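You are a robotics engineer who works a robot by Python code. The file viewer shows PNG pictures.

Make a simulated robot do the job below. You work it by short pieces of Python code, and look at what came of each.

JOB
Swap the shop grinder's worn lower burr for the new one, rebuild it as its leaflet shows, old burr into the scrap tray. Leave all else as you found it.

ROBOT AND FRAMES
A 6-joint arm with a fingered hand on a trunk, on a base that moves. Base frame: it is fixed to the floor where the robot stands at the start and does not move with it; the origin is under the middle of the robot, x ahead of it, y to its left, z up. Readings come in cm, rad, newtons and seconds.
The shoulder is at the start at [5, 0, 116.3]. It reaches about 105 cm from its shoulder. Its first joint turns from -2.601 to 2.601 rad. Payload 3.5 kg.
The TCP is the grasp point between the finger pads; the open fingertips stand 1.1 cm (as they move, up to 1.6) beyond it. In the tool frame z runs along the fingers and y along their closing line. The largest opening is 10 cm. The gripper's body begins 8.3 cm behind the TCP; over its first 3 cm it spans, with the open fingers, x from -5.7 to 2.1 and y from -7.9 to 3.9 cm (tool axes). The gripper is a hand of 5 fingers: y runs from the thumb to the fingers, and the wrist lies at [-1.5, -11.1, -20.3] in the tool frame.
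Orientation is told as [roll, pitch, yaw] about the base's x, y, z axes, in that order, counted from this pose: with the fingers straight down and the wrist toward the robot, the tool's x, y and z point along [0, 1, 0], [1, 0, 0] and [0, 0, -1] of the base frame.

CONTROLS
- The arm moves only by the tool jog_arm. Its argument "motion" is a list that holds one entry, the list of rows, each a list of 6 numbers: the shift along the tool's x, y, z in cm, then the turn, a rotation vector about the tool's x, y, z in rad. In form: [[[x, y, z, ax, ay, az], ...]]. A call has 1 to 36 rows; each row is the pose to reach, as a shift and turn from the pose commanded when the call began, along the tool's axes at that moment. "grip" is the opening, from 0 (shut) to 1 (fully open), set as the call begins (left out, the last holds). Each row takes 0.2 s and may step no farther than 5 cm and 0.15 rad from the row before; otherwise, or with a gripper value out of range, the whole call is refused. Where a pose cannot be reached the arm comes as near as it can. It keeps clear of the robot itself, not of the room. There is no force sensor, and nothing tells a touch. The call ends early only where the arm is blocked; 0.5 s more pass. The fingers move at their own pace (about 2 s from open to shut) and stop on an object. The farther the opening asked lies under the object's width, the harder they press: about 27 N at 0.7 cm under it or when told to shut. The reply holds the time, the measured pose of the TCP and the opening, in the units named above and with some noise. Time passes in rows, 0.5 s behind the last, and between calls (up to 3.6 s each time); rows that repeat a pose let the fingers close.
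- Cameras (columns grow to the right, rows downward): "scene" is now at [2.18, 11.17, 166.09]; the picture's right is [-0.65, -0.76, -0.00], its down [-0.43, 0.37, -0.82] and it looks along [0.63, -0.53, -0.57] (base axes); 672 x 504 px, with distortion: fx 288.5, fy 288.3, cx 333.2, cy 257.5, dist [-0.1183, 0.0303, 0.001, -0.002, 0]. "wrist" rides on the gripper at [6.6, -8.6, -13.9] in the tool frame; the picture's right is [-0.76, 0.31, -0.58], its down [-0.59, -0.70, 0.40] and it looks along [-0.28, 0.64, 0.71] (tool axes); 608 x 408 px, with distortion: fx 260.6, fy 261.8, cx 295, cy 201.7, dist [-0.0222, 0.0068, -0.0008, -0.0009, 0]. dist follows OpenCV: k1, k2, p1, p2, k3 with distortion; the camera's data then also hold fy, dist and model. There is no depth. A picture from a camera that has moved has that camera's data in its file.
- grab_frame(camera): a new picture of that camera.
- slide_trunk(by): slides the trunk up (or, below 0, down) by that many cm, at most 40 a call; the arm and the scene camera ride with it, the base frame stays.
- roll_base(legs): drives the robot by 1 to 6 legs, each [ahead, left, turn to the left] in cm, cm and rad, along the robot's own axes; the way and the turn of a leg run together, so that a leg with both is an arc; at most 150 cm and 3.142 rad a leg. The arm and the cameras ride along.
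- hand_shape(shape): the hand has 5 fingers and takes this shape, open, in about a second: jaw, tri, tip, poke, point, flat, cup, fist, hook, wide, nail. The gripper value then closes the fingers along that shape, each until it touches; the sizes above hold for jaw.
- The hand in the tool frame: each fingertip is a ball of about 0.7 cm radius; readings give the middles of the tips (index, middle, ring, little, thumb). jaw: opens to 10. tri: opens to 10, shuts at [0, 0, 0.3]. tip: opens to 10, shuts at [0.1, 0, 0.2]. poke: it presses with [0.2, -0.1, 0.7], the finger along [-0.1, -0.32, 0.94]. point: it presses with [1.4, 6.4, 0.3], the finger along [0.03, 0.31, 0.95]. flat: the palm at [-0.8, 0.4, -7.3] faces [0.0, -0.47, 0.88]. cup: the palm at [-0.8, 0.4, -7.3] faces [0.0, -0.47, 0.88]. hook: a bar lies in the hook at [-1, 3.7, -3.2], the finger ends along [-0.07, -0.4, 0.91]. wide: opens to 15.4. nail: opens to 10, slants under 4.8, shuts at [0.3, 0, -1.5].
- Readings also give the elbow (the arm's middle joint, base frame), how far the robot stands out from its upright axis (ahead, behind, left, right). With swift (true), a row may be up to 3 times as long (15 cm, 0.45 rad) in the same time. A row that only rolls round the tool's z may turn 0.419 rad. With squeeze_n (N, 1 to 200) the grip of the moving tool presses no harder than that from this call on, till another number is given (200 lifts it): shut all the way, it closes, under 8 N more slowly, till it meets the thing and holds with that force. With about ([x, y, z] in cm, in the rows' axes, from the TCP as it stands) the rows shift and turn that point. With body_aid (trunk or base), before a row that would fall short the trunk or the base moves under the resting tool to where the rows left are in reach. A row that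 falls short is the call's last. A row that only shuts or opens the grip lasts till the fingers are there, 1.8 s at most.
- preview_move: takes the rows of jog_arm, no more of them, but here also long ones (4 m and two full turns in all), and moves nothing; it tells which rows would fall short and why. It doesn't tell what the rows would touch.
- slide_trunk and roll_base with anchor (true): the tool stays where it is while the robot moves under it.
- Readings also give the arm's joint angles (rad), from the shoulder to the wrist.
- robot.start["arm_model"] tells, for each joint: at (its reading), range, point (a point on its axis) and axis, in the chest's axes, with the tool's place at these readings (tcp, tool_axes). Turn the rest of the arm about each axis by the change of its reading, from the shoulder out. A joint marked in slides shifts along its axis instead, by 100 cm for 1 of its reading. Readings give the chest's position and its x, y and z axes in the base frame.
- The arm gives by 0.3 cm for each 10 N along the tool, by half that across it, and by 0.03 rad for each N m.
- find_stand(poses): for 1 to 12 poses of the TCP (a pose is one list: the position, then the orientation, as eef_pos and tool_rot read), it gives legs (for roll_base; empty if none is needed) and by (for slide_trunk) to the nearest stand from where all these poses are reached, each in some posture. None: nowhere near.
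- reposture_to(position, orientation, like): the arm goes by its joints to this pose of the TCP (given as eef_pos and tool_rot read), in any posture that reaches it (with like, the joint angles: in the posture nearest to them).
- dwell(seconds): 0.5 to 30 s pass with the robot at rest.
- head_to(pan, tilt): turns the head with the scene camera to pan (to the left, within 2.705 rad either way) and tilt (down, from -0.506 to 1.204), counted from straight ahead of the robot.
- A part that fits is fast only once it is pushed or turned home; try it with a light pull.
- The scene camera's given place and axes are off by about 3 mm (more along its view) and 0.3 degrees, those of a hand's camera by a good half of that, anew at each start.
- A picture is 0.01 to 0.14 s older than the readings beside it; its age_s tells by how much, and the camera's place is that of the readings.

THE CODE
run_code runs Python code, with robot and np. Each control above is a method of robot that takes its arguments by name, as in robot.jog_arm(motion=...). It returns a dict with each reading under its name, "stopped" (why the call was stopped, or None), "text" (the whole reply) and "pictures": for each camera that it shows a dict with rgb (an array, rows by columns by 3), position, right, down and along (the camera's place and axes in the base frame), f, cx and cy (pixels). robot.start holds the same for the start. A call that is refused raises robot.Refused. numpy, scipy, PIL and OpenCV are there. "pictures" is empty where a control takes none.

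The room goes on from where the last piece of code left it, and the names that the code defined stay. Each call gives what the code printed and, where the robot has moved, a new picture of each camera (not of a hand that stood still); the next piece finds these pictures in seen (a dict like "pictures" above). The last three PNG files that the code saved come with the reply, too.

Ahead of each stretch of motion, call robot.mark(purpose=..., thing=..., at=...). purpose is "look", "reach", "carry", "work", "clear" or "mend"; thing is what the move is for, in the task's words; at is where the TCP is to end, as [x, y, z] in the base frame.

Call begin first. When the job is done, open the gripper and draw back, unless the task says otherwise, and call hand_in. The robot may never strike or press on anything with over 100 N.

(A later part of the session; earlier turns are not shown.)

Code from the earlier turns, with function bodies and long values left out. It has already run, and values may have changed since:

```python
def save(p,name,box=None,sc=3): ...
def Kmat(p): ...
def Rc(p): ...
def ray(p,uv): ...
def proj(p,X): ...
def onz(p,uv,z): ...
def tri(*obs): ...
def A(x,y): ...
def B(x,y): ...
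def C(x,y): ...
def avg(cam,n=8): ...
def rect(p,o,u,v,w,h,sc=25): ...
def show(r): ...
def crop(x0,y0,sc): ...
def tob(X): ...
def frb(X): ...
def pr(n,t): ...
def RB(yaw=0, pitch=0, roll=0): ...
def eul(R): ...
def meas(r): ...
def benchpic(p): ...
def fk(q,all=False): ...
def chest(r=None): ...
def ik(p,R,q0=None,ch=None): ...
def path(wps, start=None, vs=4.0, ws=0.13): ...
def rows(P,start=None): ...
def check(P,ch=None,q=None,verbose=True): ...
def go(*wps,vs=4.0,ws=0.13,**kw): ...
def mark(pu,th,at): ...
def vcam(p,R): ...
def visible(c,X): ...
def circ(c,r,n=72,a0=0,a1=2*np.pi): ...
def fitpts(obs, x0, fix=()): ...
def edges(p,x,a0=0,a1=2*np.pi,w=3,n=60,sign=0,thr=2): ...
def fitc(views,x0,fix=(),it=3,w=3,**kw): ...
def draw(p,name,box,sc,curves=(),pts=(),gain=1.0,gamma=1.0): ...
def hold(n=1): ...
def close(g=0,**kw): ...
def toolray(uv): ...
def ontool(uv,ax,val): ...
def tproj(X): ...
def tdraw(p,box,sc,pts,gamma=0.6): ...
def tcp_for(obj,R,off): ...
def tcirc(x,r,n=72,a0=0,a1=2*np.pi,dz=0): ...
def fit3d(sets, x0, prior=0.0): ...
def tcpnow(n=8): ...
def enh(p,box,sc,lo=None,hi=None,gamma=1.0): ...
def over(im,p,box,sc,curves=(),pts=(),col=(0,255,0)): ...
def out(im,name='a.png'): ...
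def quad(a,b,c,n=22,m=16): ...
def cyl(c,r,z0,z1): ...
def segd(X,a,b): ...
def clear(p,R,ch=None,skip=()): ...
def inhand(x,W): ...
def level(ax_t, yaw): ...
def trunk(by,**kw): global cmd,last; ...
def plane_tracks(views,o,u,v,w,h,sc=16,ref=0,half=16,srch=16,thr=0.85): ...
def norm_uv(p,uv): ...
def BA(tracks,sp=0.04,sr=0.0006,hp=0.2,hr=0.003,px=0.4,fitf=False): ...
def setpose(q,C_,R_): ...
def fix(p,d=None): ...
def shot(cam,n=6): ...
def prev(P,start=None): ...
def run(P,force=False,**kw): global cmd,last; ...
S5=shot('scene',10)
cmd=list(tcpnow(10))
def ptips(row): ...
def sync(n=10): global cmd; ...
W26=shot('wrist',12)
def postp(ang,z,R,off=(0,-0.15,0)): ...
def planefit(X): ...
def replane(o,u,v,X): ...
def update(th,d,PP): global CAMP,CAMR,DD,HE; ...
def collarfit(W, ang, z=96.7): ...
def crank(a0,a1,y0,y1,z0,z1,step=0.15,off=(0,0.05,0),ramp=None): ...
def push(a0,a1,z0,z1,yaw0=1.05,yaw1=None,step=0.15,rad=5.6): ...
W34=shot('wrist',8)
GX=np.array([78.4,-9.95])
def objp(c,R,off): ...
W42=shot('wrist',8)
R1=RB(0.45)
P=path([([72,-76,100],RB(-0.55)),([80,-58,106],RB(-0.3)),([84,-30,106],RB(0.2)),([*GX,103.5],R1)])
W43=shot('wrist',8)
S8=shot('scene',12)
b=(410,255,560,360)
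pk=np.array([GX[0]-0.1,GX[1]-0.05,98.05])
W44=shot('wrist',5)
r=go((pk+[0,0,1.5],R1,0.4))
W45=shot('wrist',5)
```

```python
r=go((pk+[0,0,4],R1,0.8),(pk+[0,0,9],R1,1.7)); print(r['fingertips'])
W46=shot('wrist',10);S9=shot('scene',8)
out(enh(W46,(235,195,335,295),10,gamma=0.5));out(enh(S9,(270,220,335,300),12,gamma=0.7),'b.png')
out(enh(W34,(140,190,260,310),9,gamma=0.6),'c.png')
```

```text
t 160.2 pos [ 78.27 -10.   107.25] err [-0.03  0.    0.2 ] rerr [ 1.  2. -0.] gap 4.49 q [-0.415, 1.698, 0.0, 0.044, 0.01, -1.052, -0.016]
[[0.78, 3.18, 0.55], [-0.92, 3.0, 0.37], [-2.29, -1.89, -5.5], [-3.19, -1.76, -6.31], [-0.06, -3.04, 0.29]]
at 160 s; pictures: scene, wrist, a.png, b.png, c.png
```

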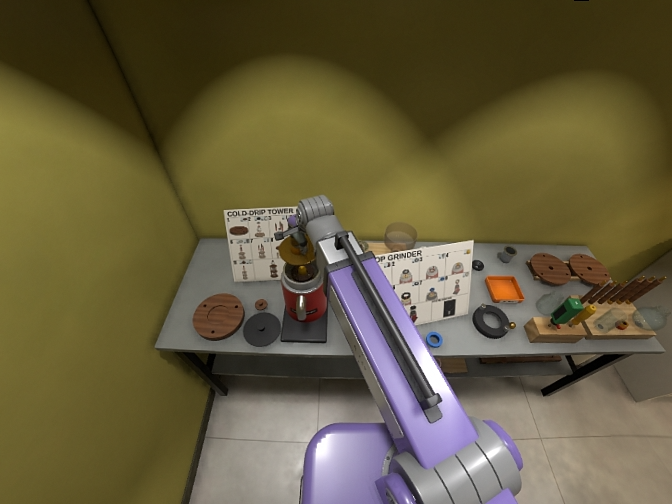

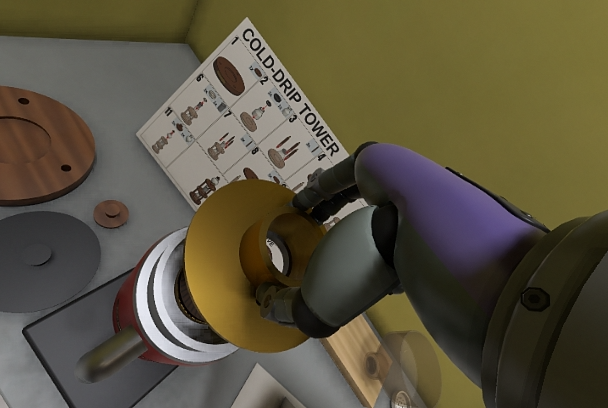

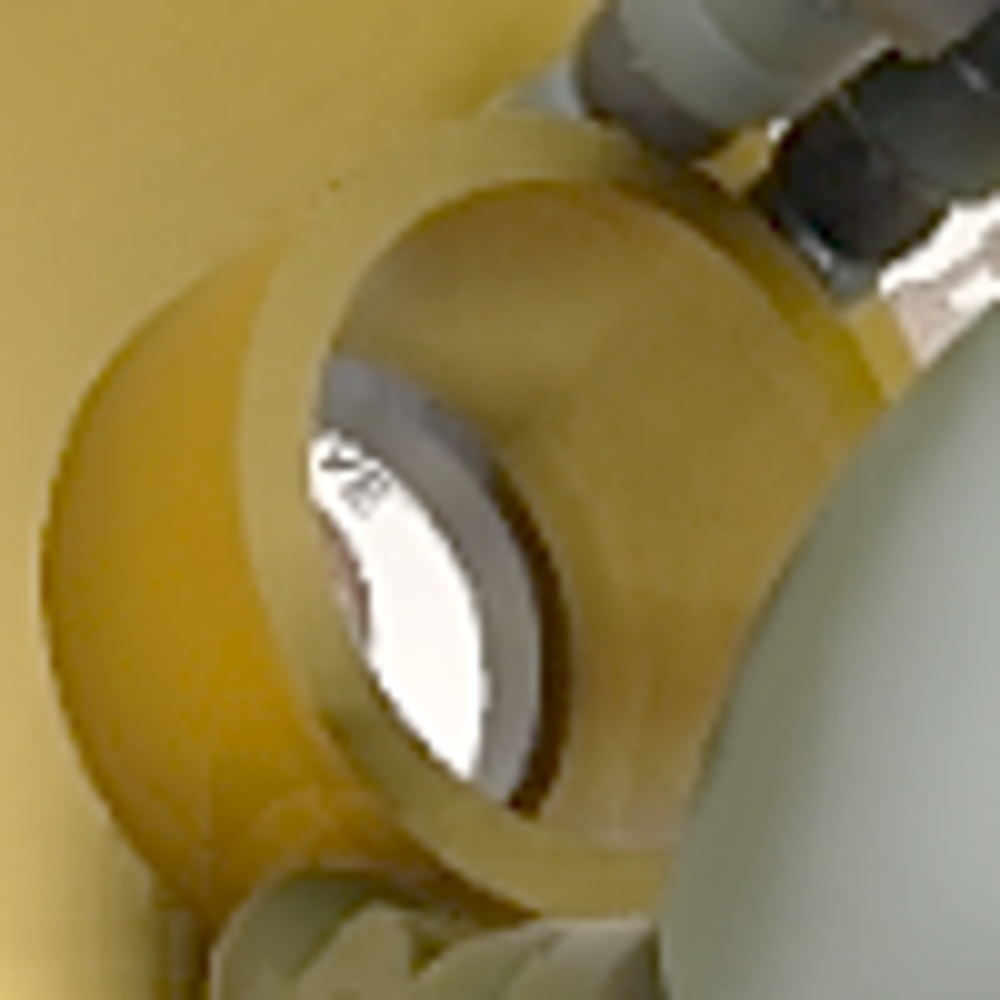

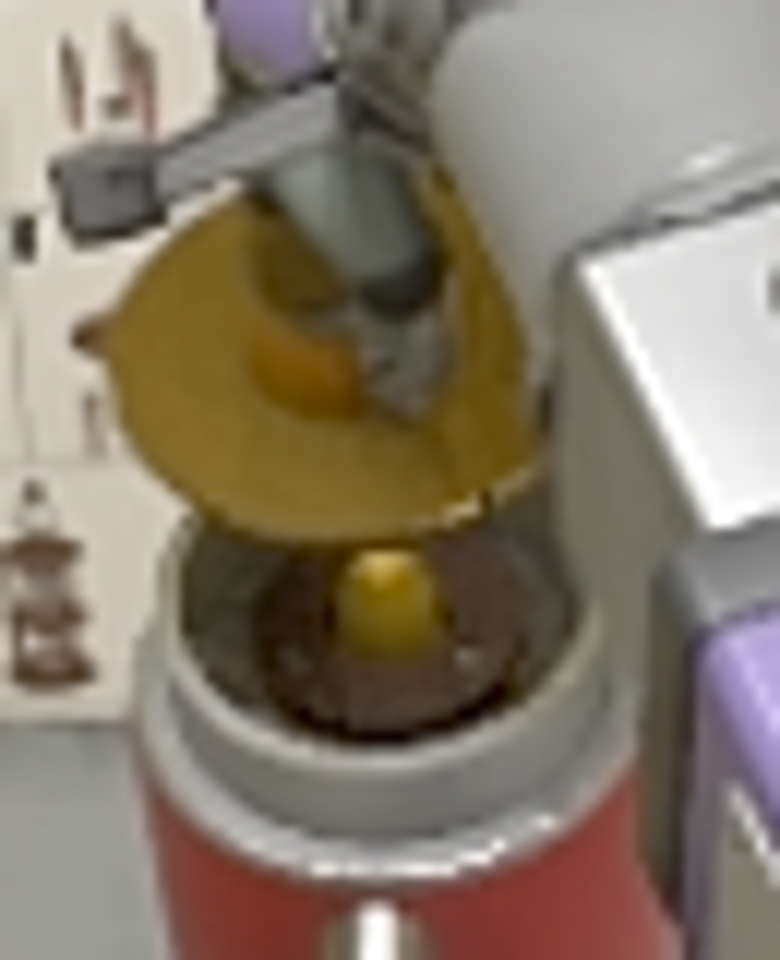

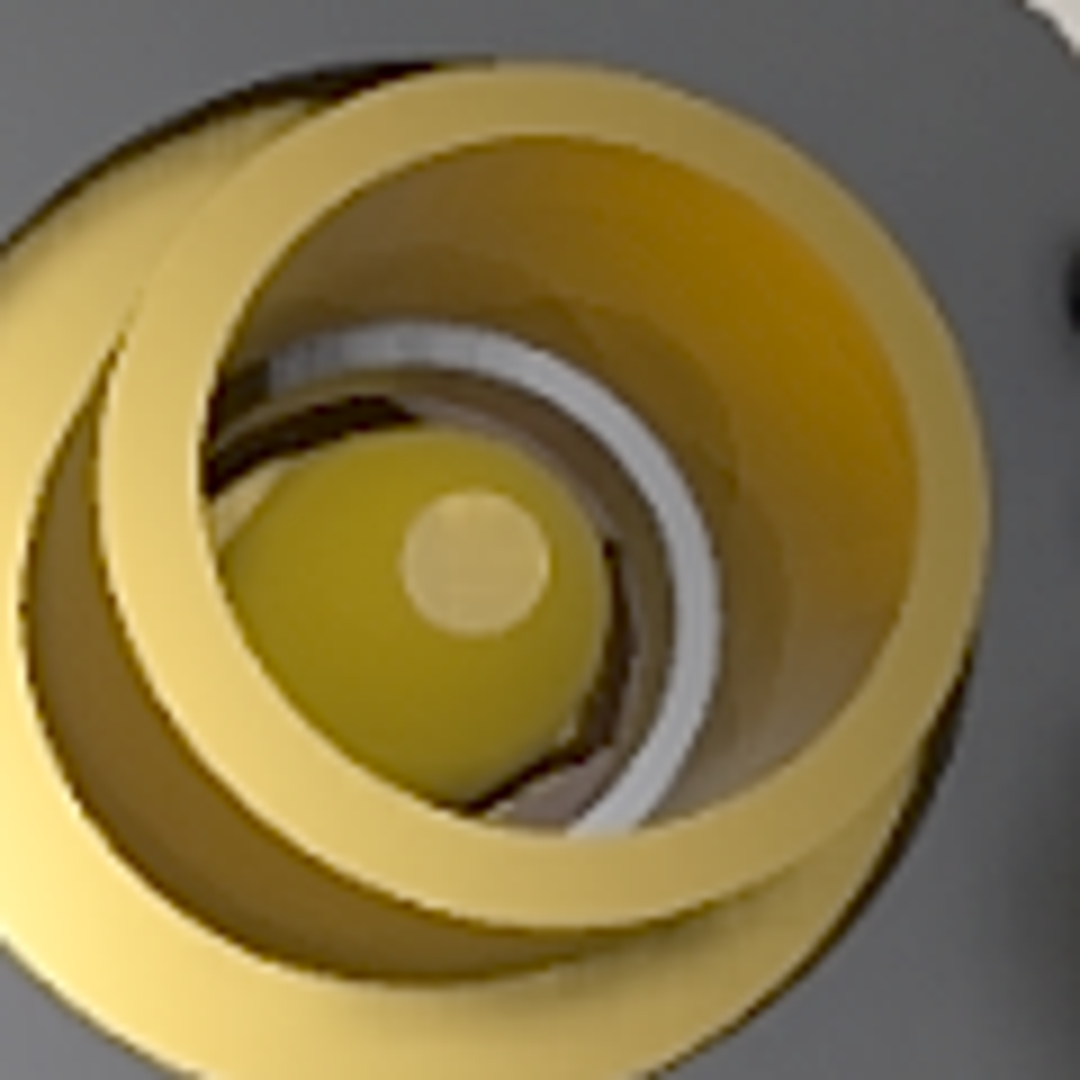

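```python
cl=crop(235,195,10);cm=crop(140,190,9)
nk,_=fitpts([(W46,[cl(*q) for q in[(540,178),(400,230),(325,370),(312,480),(350,620),(480,785),(620,850),(700,240),(830,430)]])],[78.3,-10,108.2,2.18],fix=(3,));print('neck',nk)
print('bore bottom',fitpts([(W46,[cl(*q) for q in[(350,355),(450,410),(530,510),(570,660),(540,810)]])],[*nk[:2],103,2.18],fix=(0,1,3)))
print('W34 bore bottom',fitpts([(W34,[cm(*q) for q in[(280,345),(430,320),(580,370),(690,500),(720,630),(680,770)]])],[78.39,-10.04,94,2.18],fix=(0,1,3)))
a=fitpts([(W34,[cm(*q) for q in[(300,385),(430,364),(560,410),(650,510),(678,630),(640,760)]])],[78.39,-10.04,94,1.9],fix=(0,1));print('burr top inner',a)
for r_ in (1.85,1.95): print('burr bottom',fitpts([(W46,[cl(*q) for q in[(335,432),(410,490),(470,600),(487,700),(478,775)]])],[*nk[:2],102,r_],fix=(0,1,3)),fitpts([(W46,[cl(*q) for q in[(400,420),(490,500),(535,610),(535,740)]])],[*nk[:2],103,r_],fix=(0,1,3)))
print(tcpnow(2)[0])
```

```text
neck [ 78.41  -9.86 108.09   2.18]
bore bottom (array([ 78.41,  -9.86, 109.61,   2.18]), 8.37)
W34 bore bottom (array([ 78.39, -10.04,  95.33,   2.18]), 0.24)
burr top inner (array([ 78.39, -10.04,  95.07,   1.94]), 0.12)
burr bottom (array([ 78.41,  -9.86, 108.34,   1.85]), 4.75) (array([ 78.41,  -9.86, 109.21,   1.85]), 5.87)
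burr bottom (array([ 78.41,  -9.86, 108.49,   1.95]), 4.66) (array([ 78.41,  -9.86, 109.34,   1.95]), 5.75)
[ 78.37  -9.99 107.31]
at 160 s; pictures: none, as the robot has not moved
```

```python
def oncyl(p,uv,c,r_,far=True):
    o,d=ray(p,uv);a=d[:2]@d[:2];b_=2*(o[:2]-c)@d[:2];c_=(o[:2]-c)@(o[:2]-c)-r_**2;D=b_*b_-4*a*c_
    return o+d*(-b_+(1 if far else -1)*np.sqrt(max(D,0)))/(2*a)
print([oncyl(W46,cl(*q),nk[:2],2.18)[2].round(2) for q in[(350,355),(450,410),(530,510),(570,660),(540,810)]])
print([oncyl(W46,cl(*q),nk[:2],1.9)[2].round(2) for q in[(400,420),(490,500),(535,610),(535,740)]])
print([oncyl(W46,cl(*q),nk[:2],1.9)[2].round(2) for q in[(335,432),(410,490),(470,600),(487,700),(478,775)]])
```

```text
[np.float64(104.63), np.float64(104.58), np.float64(104.56), np.float64(104.52), np.float64(104.5)]
[np.float64(104.48), np.float64(104.54), np.float64(104.52), np.float64(104.56)]
[np.float64(103.84), np.float64(103.79), np.float64(103.72), np.float64(103.75), np.float64(103.82)]
at 160 s; pictures: none, as the robot has not moved
```

```python
CARP=np.array([66.9,-67.0]);Rk=RB(0.2)
P=path([([82,-30,107],RB(0.45)),([76,-60,104],Rk),([*CARP+[1,-1.5],92],Rk),([*CARP,81],Rk),([*CARP,77.6],Rk,1.7)],vs=3.5)
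check(P);print(min(clear(*q) for q in P),min(ik(*q)[0][3] for q in P))
mark('carry','upper burr carrier',[*CARP,75.7])
r=run(P);print(r['fingertips'])
W47=shot('wrist',6)
b=(100,130,400,408)
out(over(enh(W47,b,4,gamma=0.7),W47,b,4,[circ([*CARP,72.2],6.3)]))
```

```text
25 / 26 [ 66.9 -67.   77.6] q [ 0.78  1.12  0.    0.05  0.72 -0.85 -1.37]  []
[(7.4, 'shop', 'palm'), (15.4, 'shop', 'flange')] 0.007417548923577737
t 166.6 pos [ 66.94 -67.11  77.74] err [ 0.04 -0.11  0.14] rerr [-2.  2.  4.] gap 4.42 q [0.775, 1.121, 0.0, 0.047, 0.712, -0.852, -1.368]
[[0.92, 3.17, 0.37], [-0.81, 3.1, 0.39], [-2.29, -1.89, -5.5], [-3.19, -1.76, -6.31], [0.07, -3.01, 0.3]]
at 167 s; pictures: scene, wrist, a.png
```

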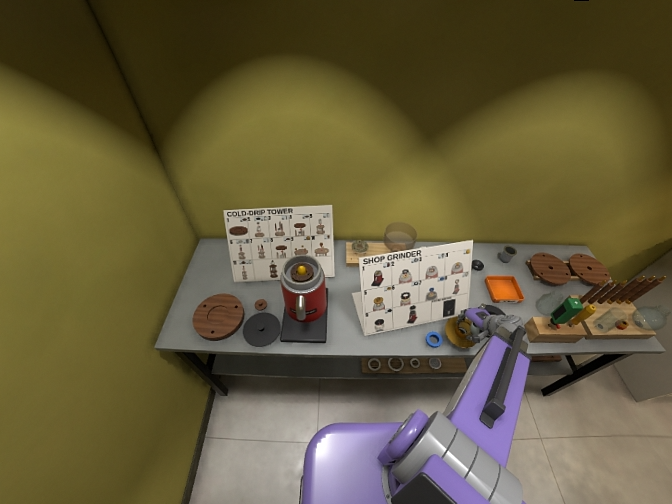

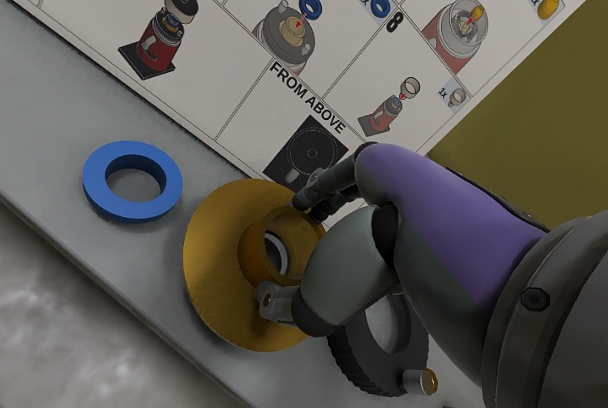

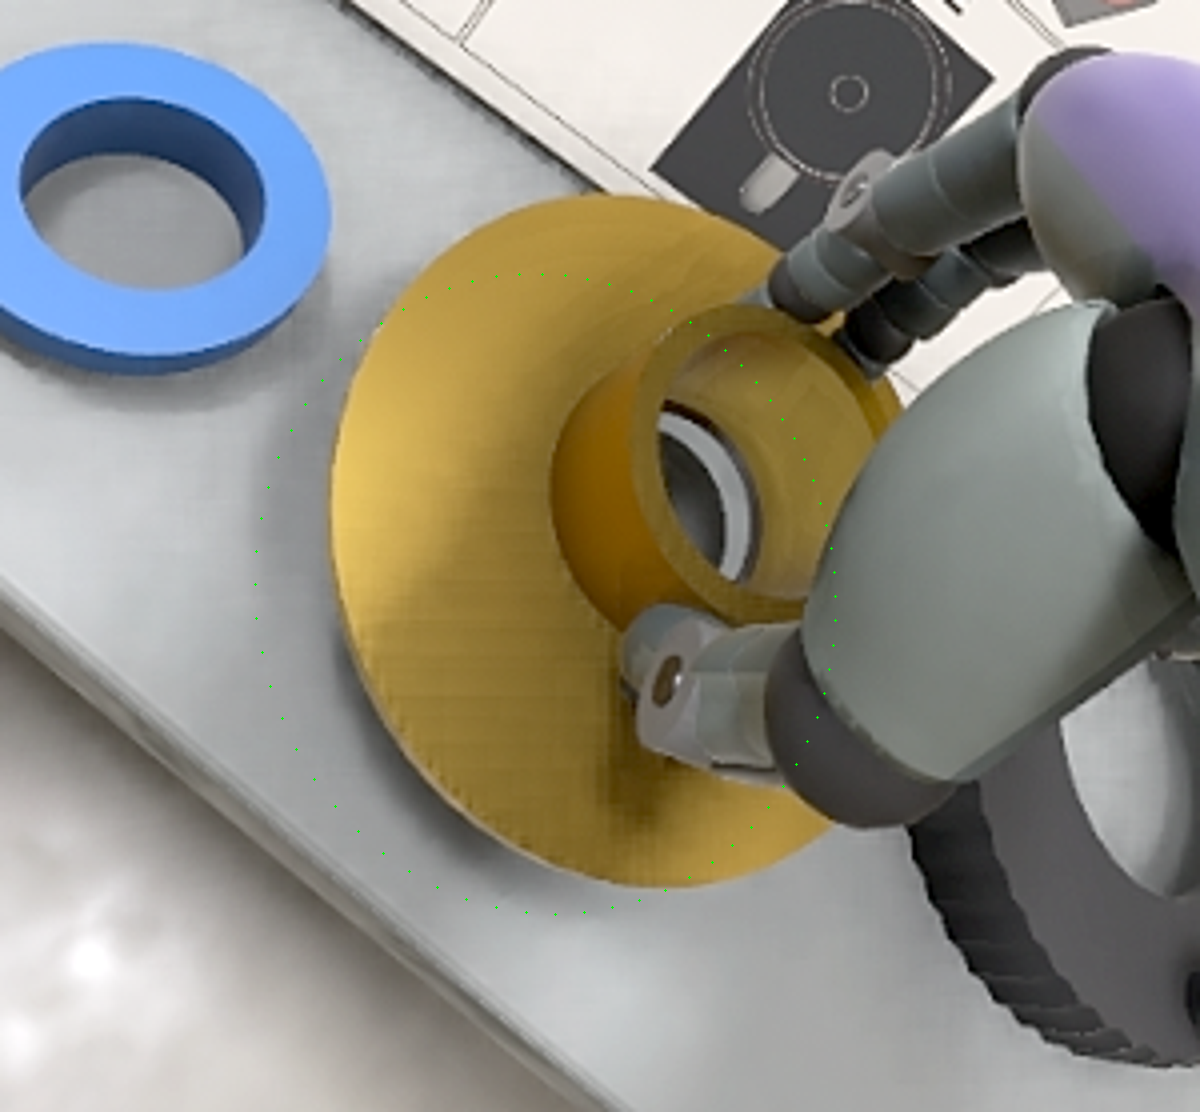

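```python
print('collar hole',fitc([(W47,-2.6,-0.6)],[72.1,-80,74.8,3.55],fix=(3,),w=6),'ring',fitc([(W47,),(W26,0.3,3.5)],[65.3,-56.7,73.7,2.9],w=4))
r=go(([*CARP,76.2],Rk,0.5),([*CARP,75.5],Rk,0.25));print(r['fingertips'])
W48=shot('wrist',6)
def diff(a,b_,box,sc):
    A_=enh(a,box,sc,0,255,0.7);B_=enh(b_,box,sc,0,255,0.7); return np.dstack([A_.mean(2),B_.mean(2),B_.mean(2)]).astype(np.uint8)
out(diff(W47,W48,(170,170,340,360),5))
```

```text
collar hole (array([ 73.32, -81.36,  73.94,   3.55]), 0.36, [58]) ring (array([ 65.18, -56.8 ,  73.92,   2.89]), 0.29, [60, 57])
t 168.2 pos [ 67.02 -66.86  75.67] err [0.12 0.14 0.17] rerr [0. 0. 2.] gap 4.42 q [0.773, 1.084, 0.0, 0.056, 0.735, -0.822, -1.4]
[[0.92, 3.17, 0.37], [-0.81, 3.1, 0.39], [-2.29, -1.89, -5.5], [-3.19, -1.76, -6.31], [0.0, -2.94, 0.35]]
at 168 s; pictures: scene, wrist, a.png
```

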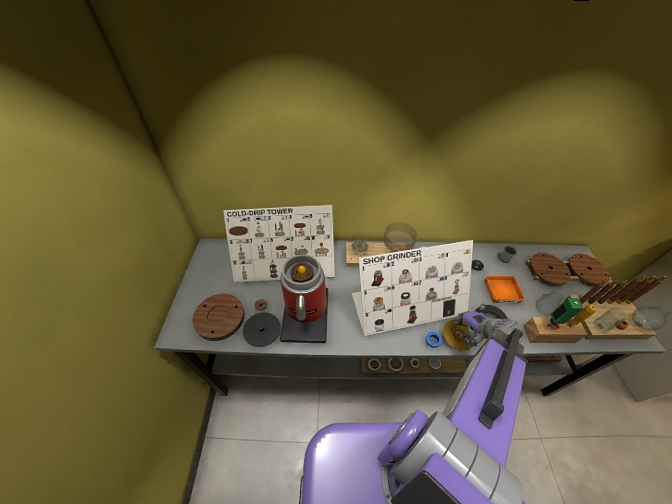

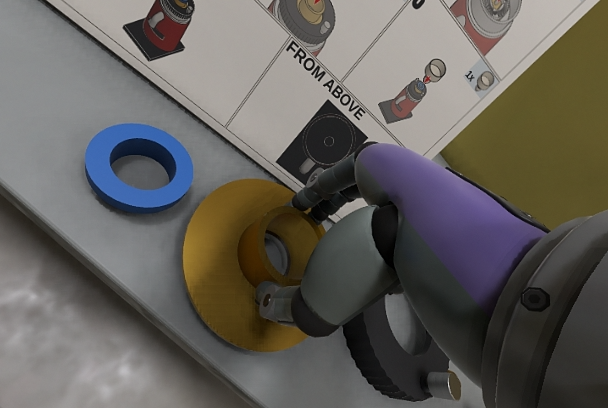

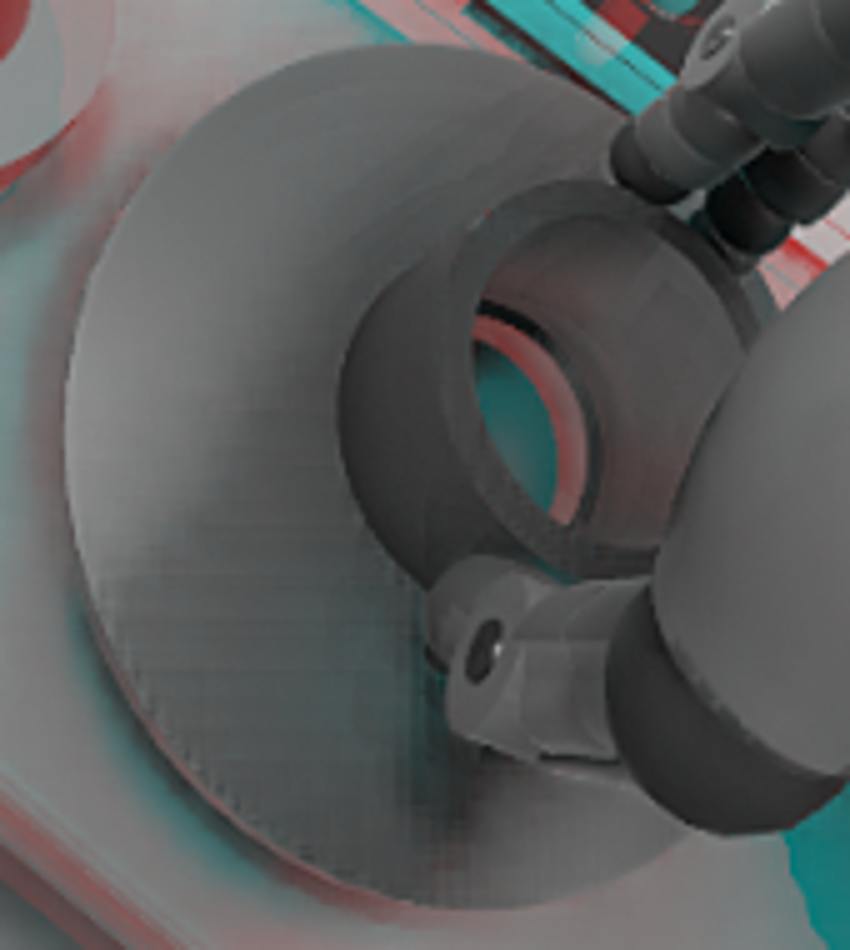

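```python
go(([*CARP,75.3],Rk))
W49=shot('wrist',4)
mark('clear','upper burr carrier',[*CARP,81])
close(0.72,squeeze_n=200)
go(([*CARP,81],Rk,2))
W50=shot('wrist',6)
print('neck',fitc([(W50,)],[*CARP,76.4,2.18],fix=(3,),w=4))
out(diff(W48,W49,(170,170,340,360),4))
```

```text
t 168.6 pos [ 66.96 -67.02  75.53] err [ 0.06 -0.02  0.23] rerr [0. 0. 2.] gap 4.43 q [0.773, 1.082, 0.0, 0.056, 0.735, -0.822, -1.401]
t 170.4 pos [ 66.92 -66.84  75.27] err [ 0.02  0.16 -0.03] rerr [ 0. -1.  2.] gap 7.28 q [0.775, 1.08, 0.0, 0.056, 0.737, -0.82, -1.405]
tips [[0.87, 4.32, 0.36], [-0.84, 4.23, 0.4], [-2.32, -1.73, -4.29], [-3.28, -1.65, -5.13], [0.03, -4.41, 0.24]]
t 171.5 pos [ 67.04 -66.95  81.21] err [0.14 0.05 0.21] rerr [-2. -0.  2.] gap 7.27 q [0.77, 1.182, 0.0, 0.031, 0.679, -0.895, -1.312]
neck (array([ 66.9 , -66.87,  76.47,   2.18]), 0.38, [59])
at 172 s; pictures: scene, wrist, a.png
```

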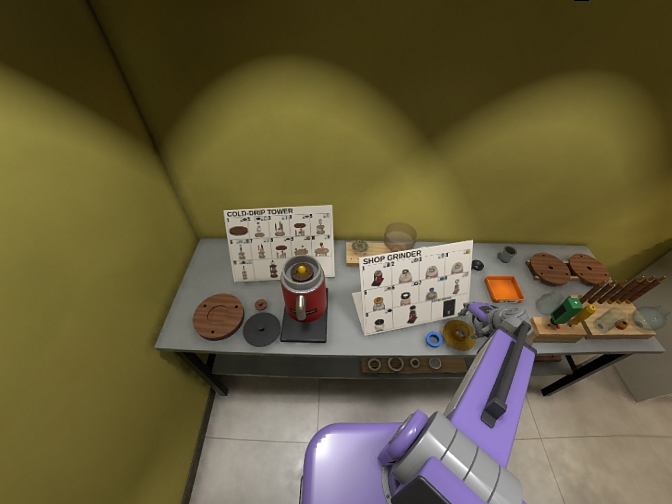

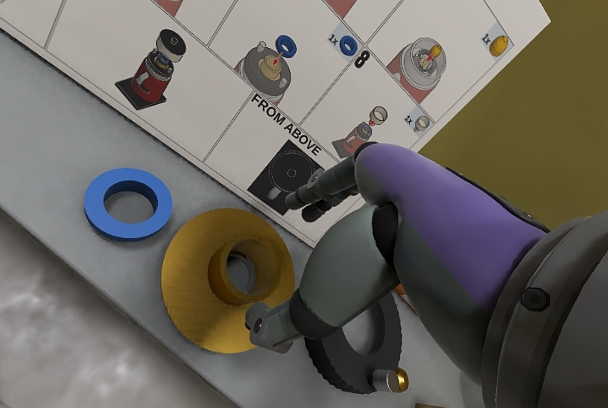

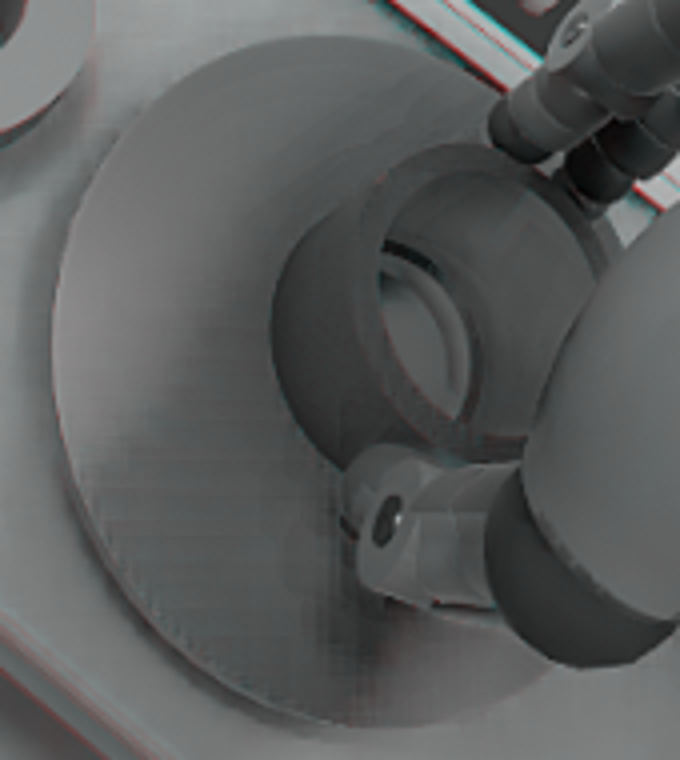

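```python
P=path([([68,-68.5,92],RB(0.2)),([76,-62,104],RB(0.2)),([85,-36,105],RB(0.2)),([85.5,-17,101.5],RB(0.1))]);check(P);print(min(clear(*q) for q in P))
mark('reach','yellow cap',[*GX,97])
run(P,grip=0.5)
W51=shot('wrist',12)
uv=proj(W51,[*GX,94]);print(uv)
b=(int(uv[0])-90,int(uv[1])-85,int(uv[0])+90,min(408,int(uv[1])+85));print(b)
out(enh(W51,b,7,gamma=0.6))
```

```text
18 / 19 [ 85.5 -17.  101.5] q [-0.32  1.59  0.    0.08 -0.17 -0.96  0.29]  []
[(9.7, 'shop', 'palm'), (12.2, 'shop', 'flange')]
t 176.6 pos [ 85.45 -17.26 101.47] err [-0.05 -0.26 -0.03] rerr [-2.  3.  2.] gap 5.02 q [-0.316, 1.587, 0.0, 0.079, -0.171, -0.963, 0.286]
[ 92.31 295.65]
(2, 210, 182, 380)
at 177 s; pictures: scene, wrist, a.png
```

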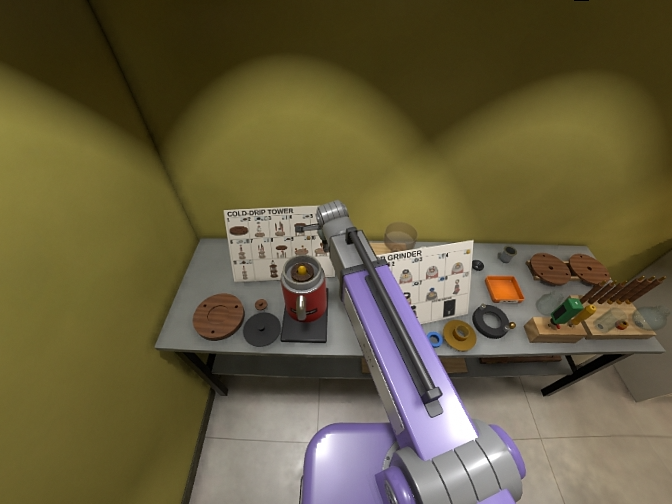

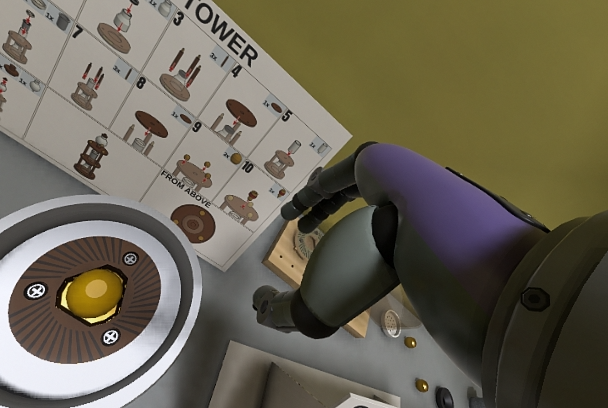

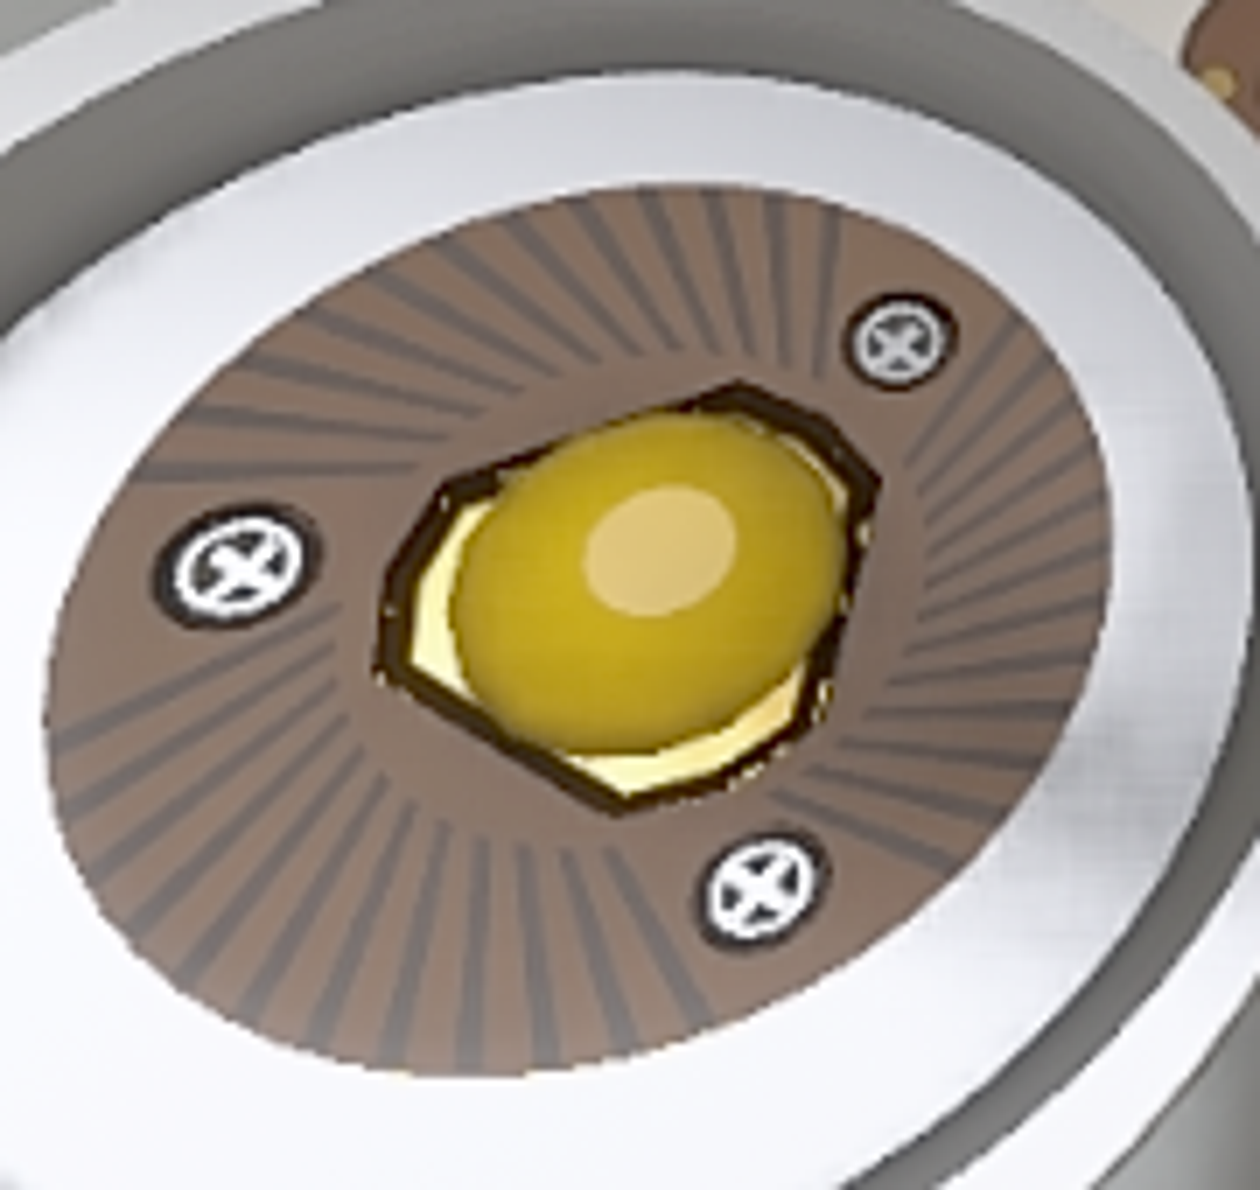

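```python
go(([*GX,101],R1,2.5))
W52=shot('wrist',12)
out(enh(W52,(170,200,310,350),8,gamma=0.6))
```

```text
t 178.0 pos [ 78.21 -10.17 101.21] err [-0.19 -0.22  0.21] rerr [-2. -2.  3.] gap 5.02 q [-0.415, 1.58, 0.0, 0.037, 0.012, -0.929, -0.023]
at 178 s; pictures: scene, wrist, a.png
```

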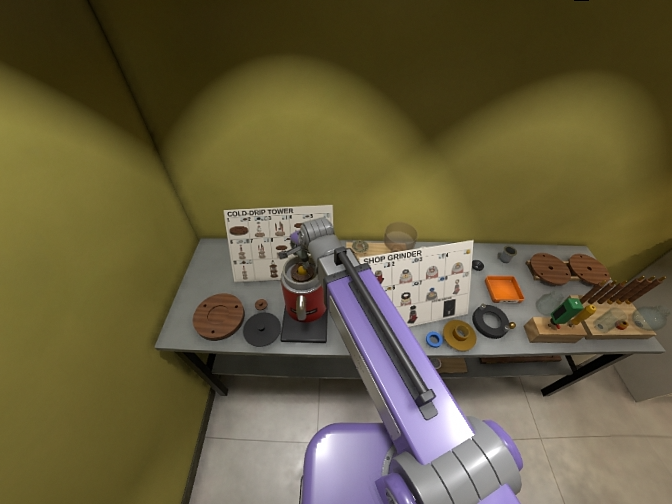

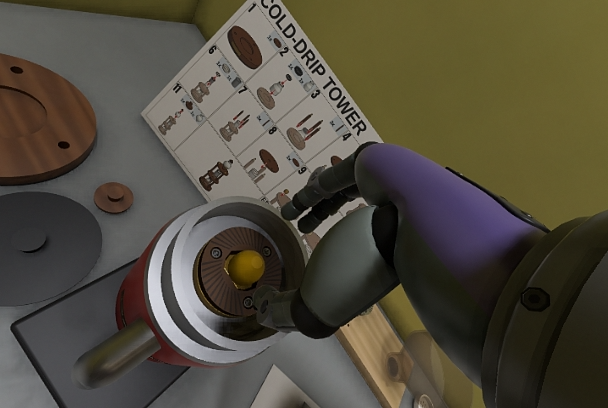

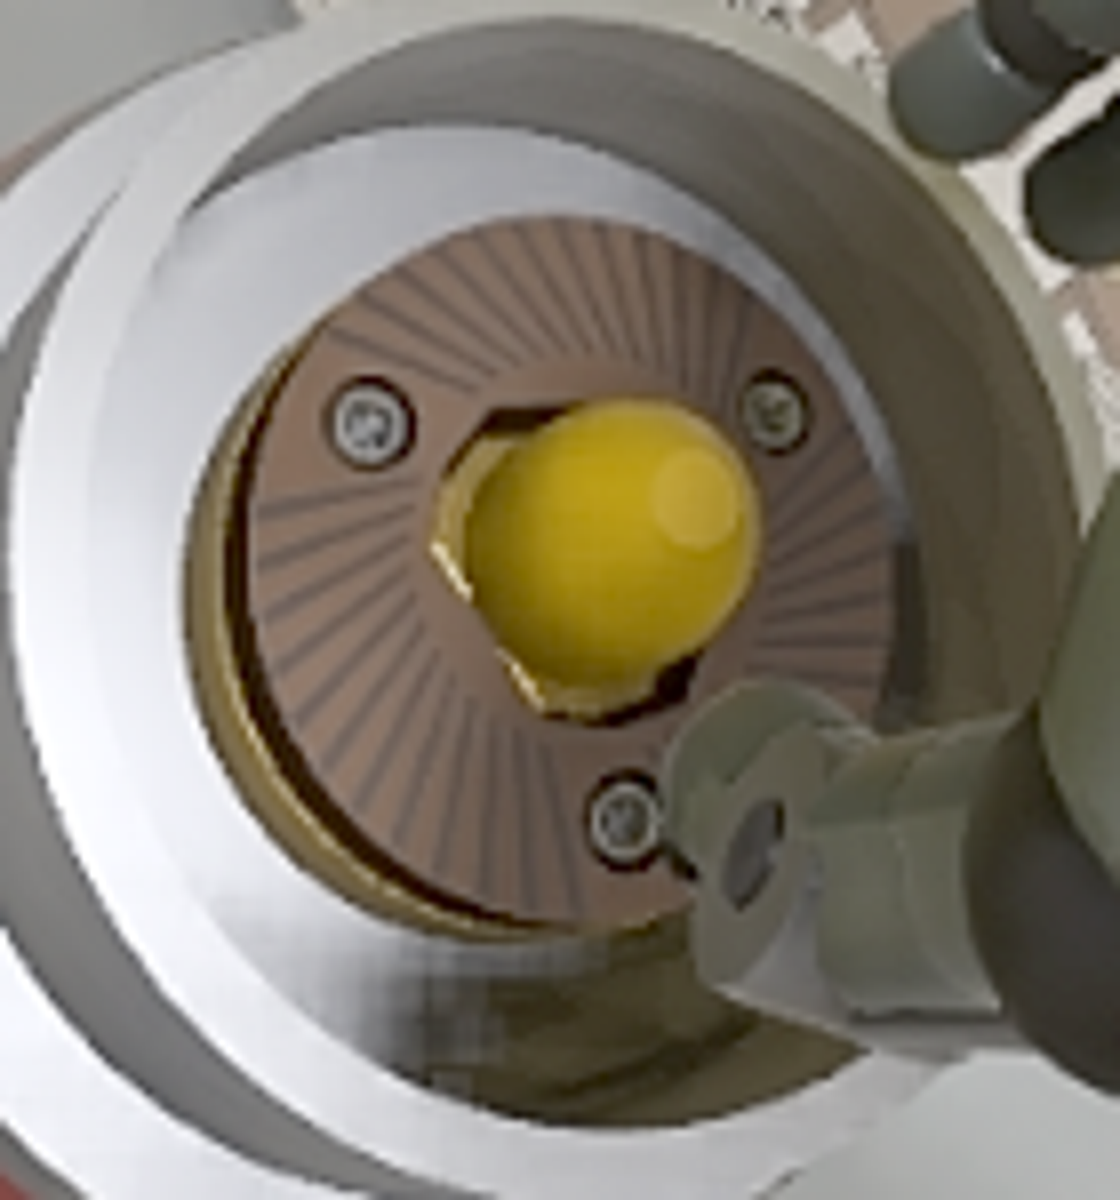

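```python
cn=crop(2,210,7);co=crop(170,200,8)
SC=[]
for a,b_ in[((238,567),(371,421)),((901,340),(773,411)),((762,890),(627,819))]:
    t=tri((W51,cn(*a)),(W52,co(*b_))); SC.append(t[0]); print(t)
SC=np.array(SC);c0=SC.mean(0);print(c0,np.linalg.norm(SC-c0,axis=1),np.degrees(np.arctan2(SC[:,1]-c0[1],SC[:,0]-c0[0])))
print('burr',fitc([(W51,),(W52,-0.3,3.2)],[*GX,93.5,3.8],w=4))
print('cap top',tri((W51,cn(660,551)),(W52,co(694,497))))
print('rim in',fitc([(W51,-1.5,1.5),(W52,-0.8,1.2)],[*GX,95.4,5.5],w=5))
print('floor',fitc([(W51,-2,1.5),(W52,0.3,1.2)],[*GX,92,5.5],w=5))
print('capsil',onz(W51,cn(450,610),94),onz(W51,cn(843,540),94),onz(W51,cn(600,755),94),onz(W51,cn(690,410),94))
def top(p,c,z,half=6.5,sc=80):
    return rect(p,np.array([c[0]+half,c[1]+half,z]),np.array([0,-1.,0]),np.array([-1.,0,0]),2*half,2*half,sc)
out(top(W51,c0,c0[2]))
```

```text
(array([77.13, -7.53, 94.18]), [0.03, 0.03])
(array([81.41, -9.92, 94.07]), [0.03, 0.03])
(array([ 77.17, -12.41,  94.15]), [0.04, 0.04])
[78.57 -9.95 94.13] [2.82 2.84 2.82] [ 120.73    0.64 -119.73]
burr (array([78.72, -9.87, 92.7 ,  4.02]), 0.49, [60, 30])
cap top (array([78.56, -9.95, 96.32]), [0.03, 0.03])
rim in (array([78.55, -9.97, 95.51,  5.62]), 0.35, [60, 59])
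floor (array([78.54, -9.97, 92.17,  5.62]), 0.21, [60, 60])
capsil [77.64 -8.91 94.  ] [ 79.71 -10.88  94.  ] [ 77.36 -10.65  94.  ] [79.87 -9.05 94.  ]
at 178 s; pictures: a.png
```

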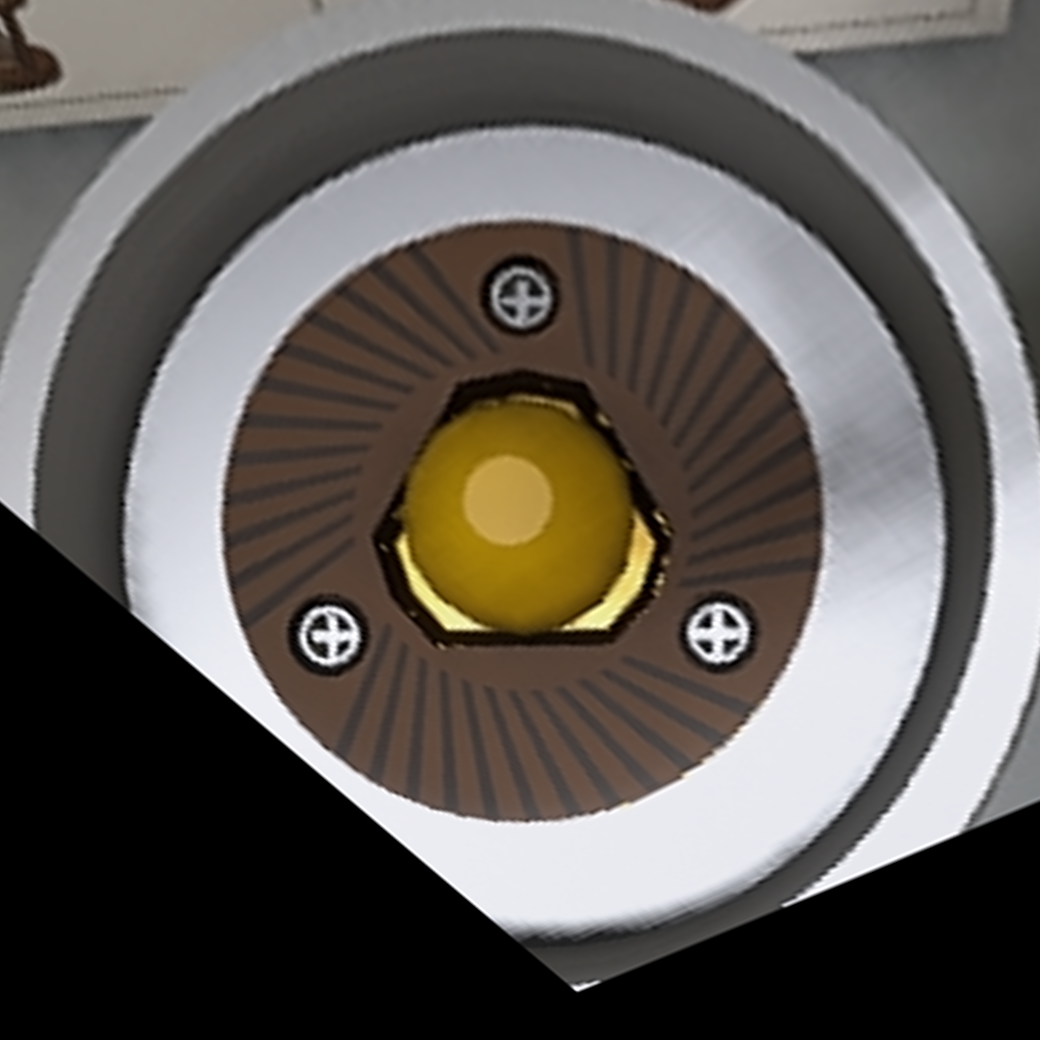

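```python
AX=np.array([78.56,-9.96])
b=(215,235,280,300)
out(over(enh(W52,b,16,gamma=0.6),W52,b,16,[circ([*AX,93.9],1.42),circ([*AX,95.3],1.42),circ([*AX,96.3],0.5),circ([*AX,95.9],1.1)]))
print(tcpnow(8)[0],cmd[0])
out(enh(W50,(380,10,540,110),8),'b.png')
```

```text
[ 78.27 -10.13 101.12] [ 78.4   -9.95 101.  ]
at 178 s; pictures: a.png, b.png
```

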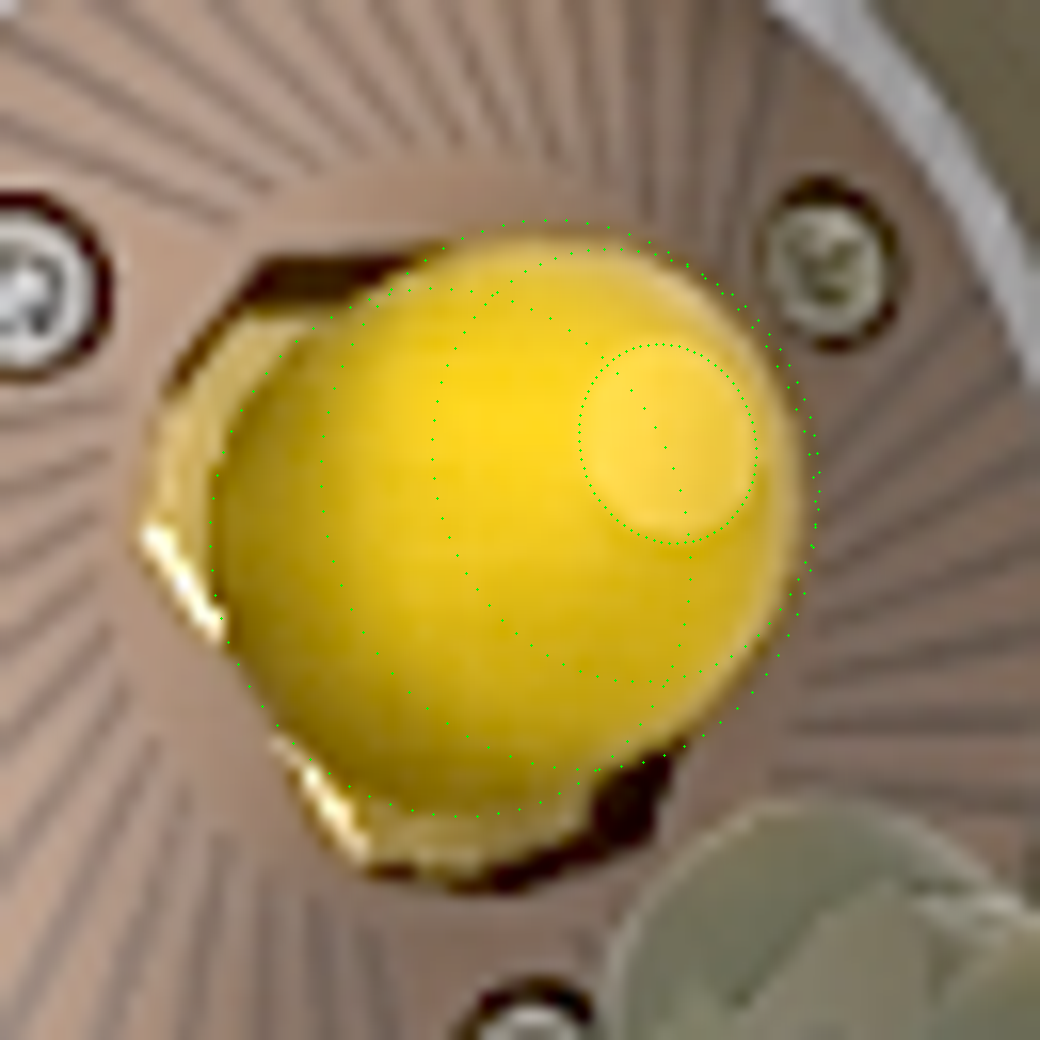

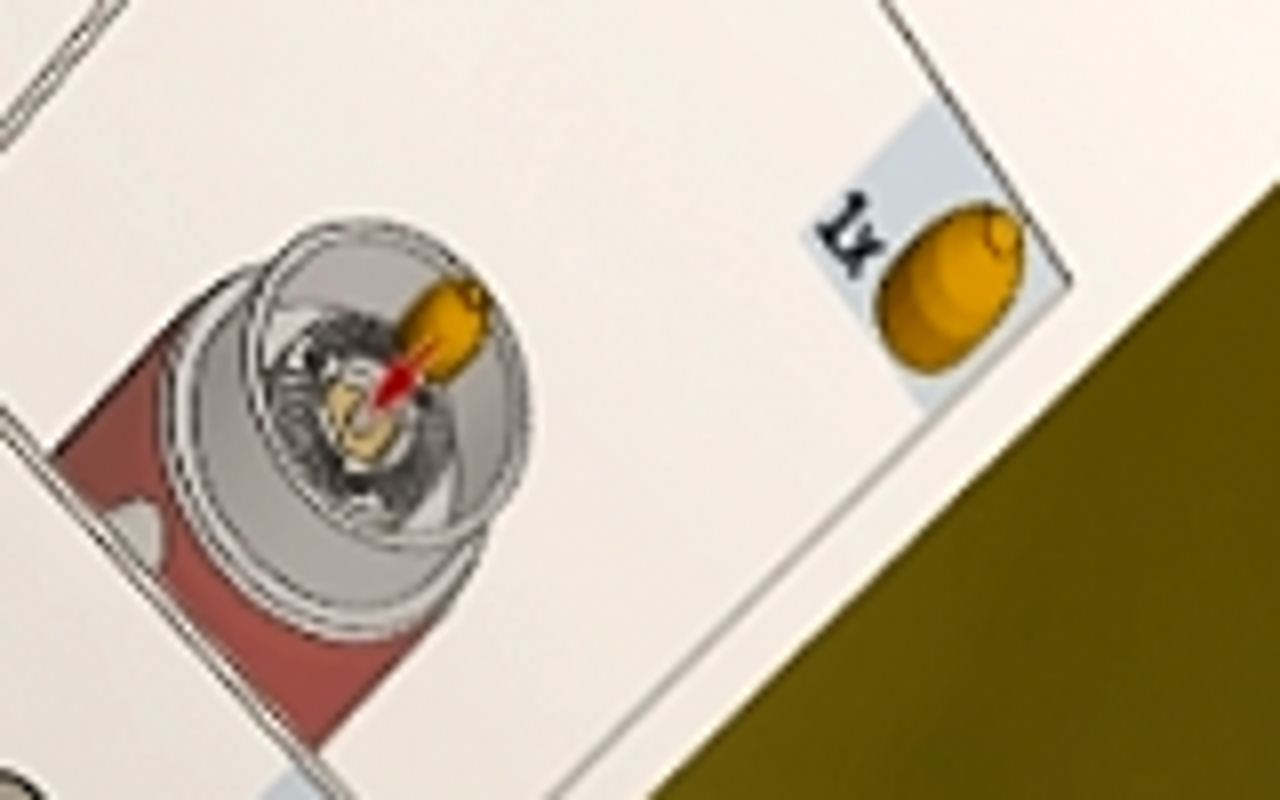

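```python
pc=tcp_for([AX[0]+0.05,AX[1]+0.08,95.1],R1,(0,-0.1,0))
mark('reach','yellow cap',pc)
go((pc+[0,0,2],R1,2),(pc,R1,0.7),grip=0.42)
close(0,squeeze_n=18)
W53=shot('wrist',5)
mark('work','yellow cap',pc+[0,0,1])
r=go((pc+[0,0,0.9],R1,0.23));print(r['fingertips'])
W54=shot('wrist',5)
out(np.hstack([enh(W,(200,180,330,330),6,gamma=0.6) for W in(W53,W54)]))
```

```text
t 179.6 pos [78.77 -9.73 95.74] err [0.07 0.11 0.64] rerr [-0. -2.  1.] gap 4.35 q [-0.417, 1.475, 0.0, 0.047, 0.012, -0.829, -0.021]
t 180.3 pos [78.75 -9.72 95.74] err [0.05 0.11 0.64] rerr [0. 0. 1.] gap 3.9 q [-0.417, 1.477, 0.0, 0.047, 0.012, -0.833, -0.021]
tips [[0.88, 2.17, 0.35], [-0.86, 2.38, 0.41], [-2.43, -1.67, -4.01], [-3.22, -1.53, -4.85], [-0.12, -2.89, 0.17]]
t 181.7 pos [78.56 -9.7  95.83] err [-0.14  0.14 -0.17] rerr [ 1. -2.  1.] gap 2.81 q [-0.417, 1.48, 0.0, 0.045, 0.014, -0.834, -0.023]
[[0.93, 1.32, 0.26], [-0.9, 1.55, 0.09], [-2.28, -1.85, -4.35], [-3.33, -1.44, -5.19], [-0.03, -1.93, 0.14]]
at 182 s; pictures: scene, wrist, a.png
```

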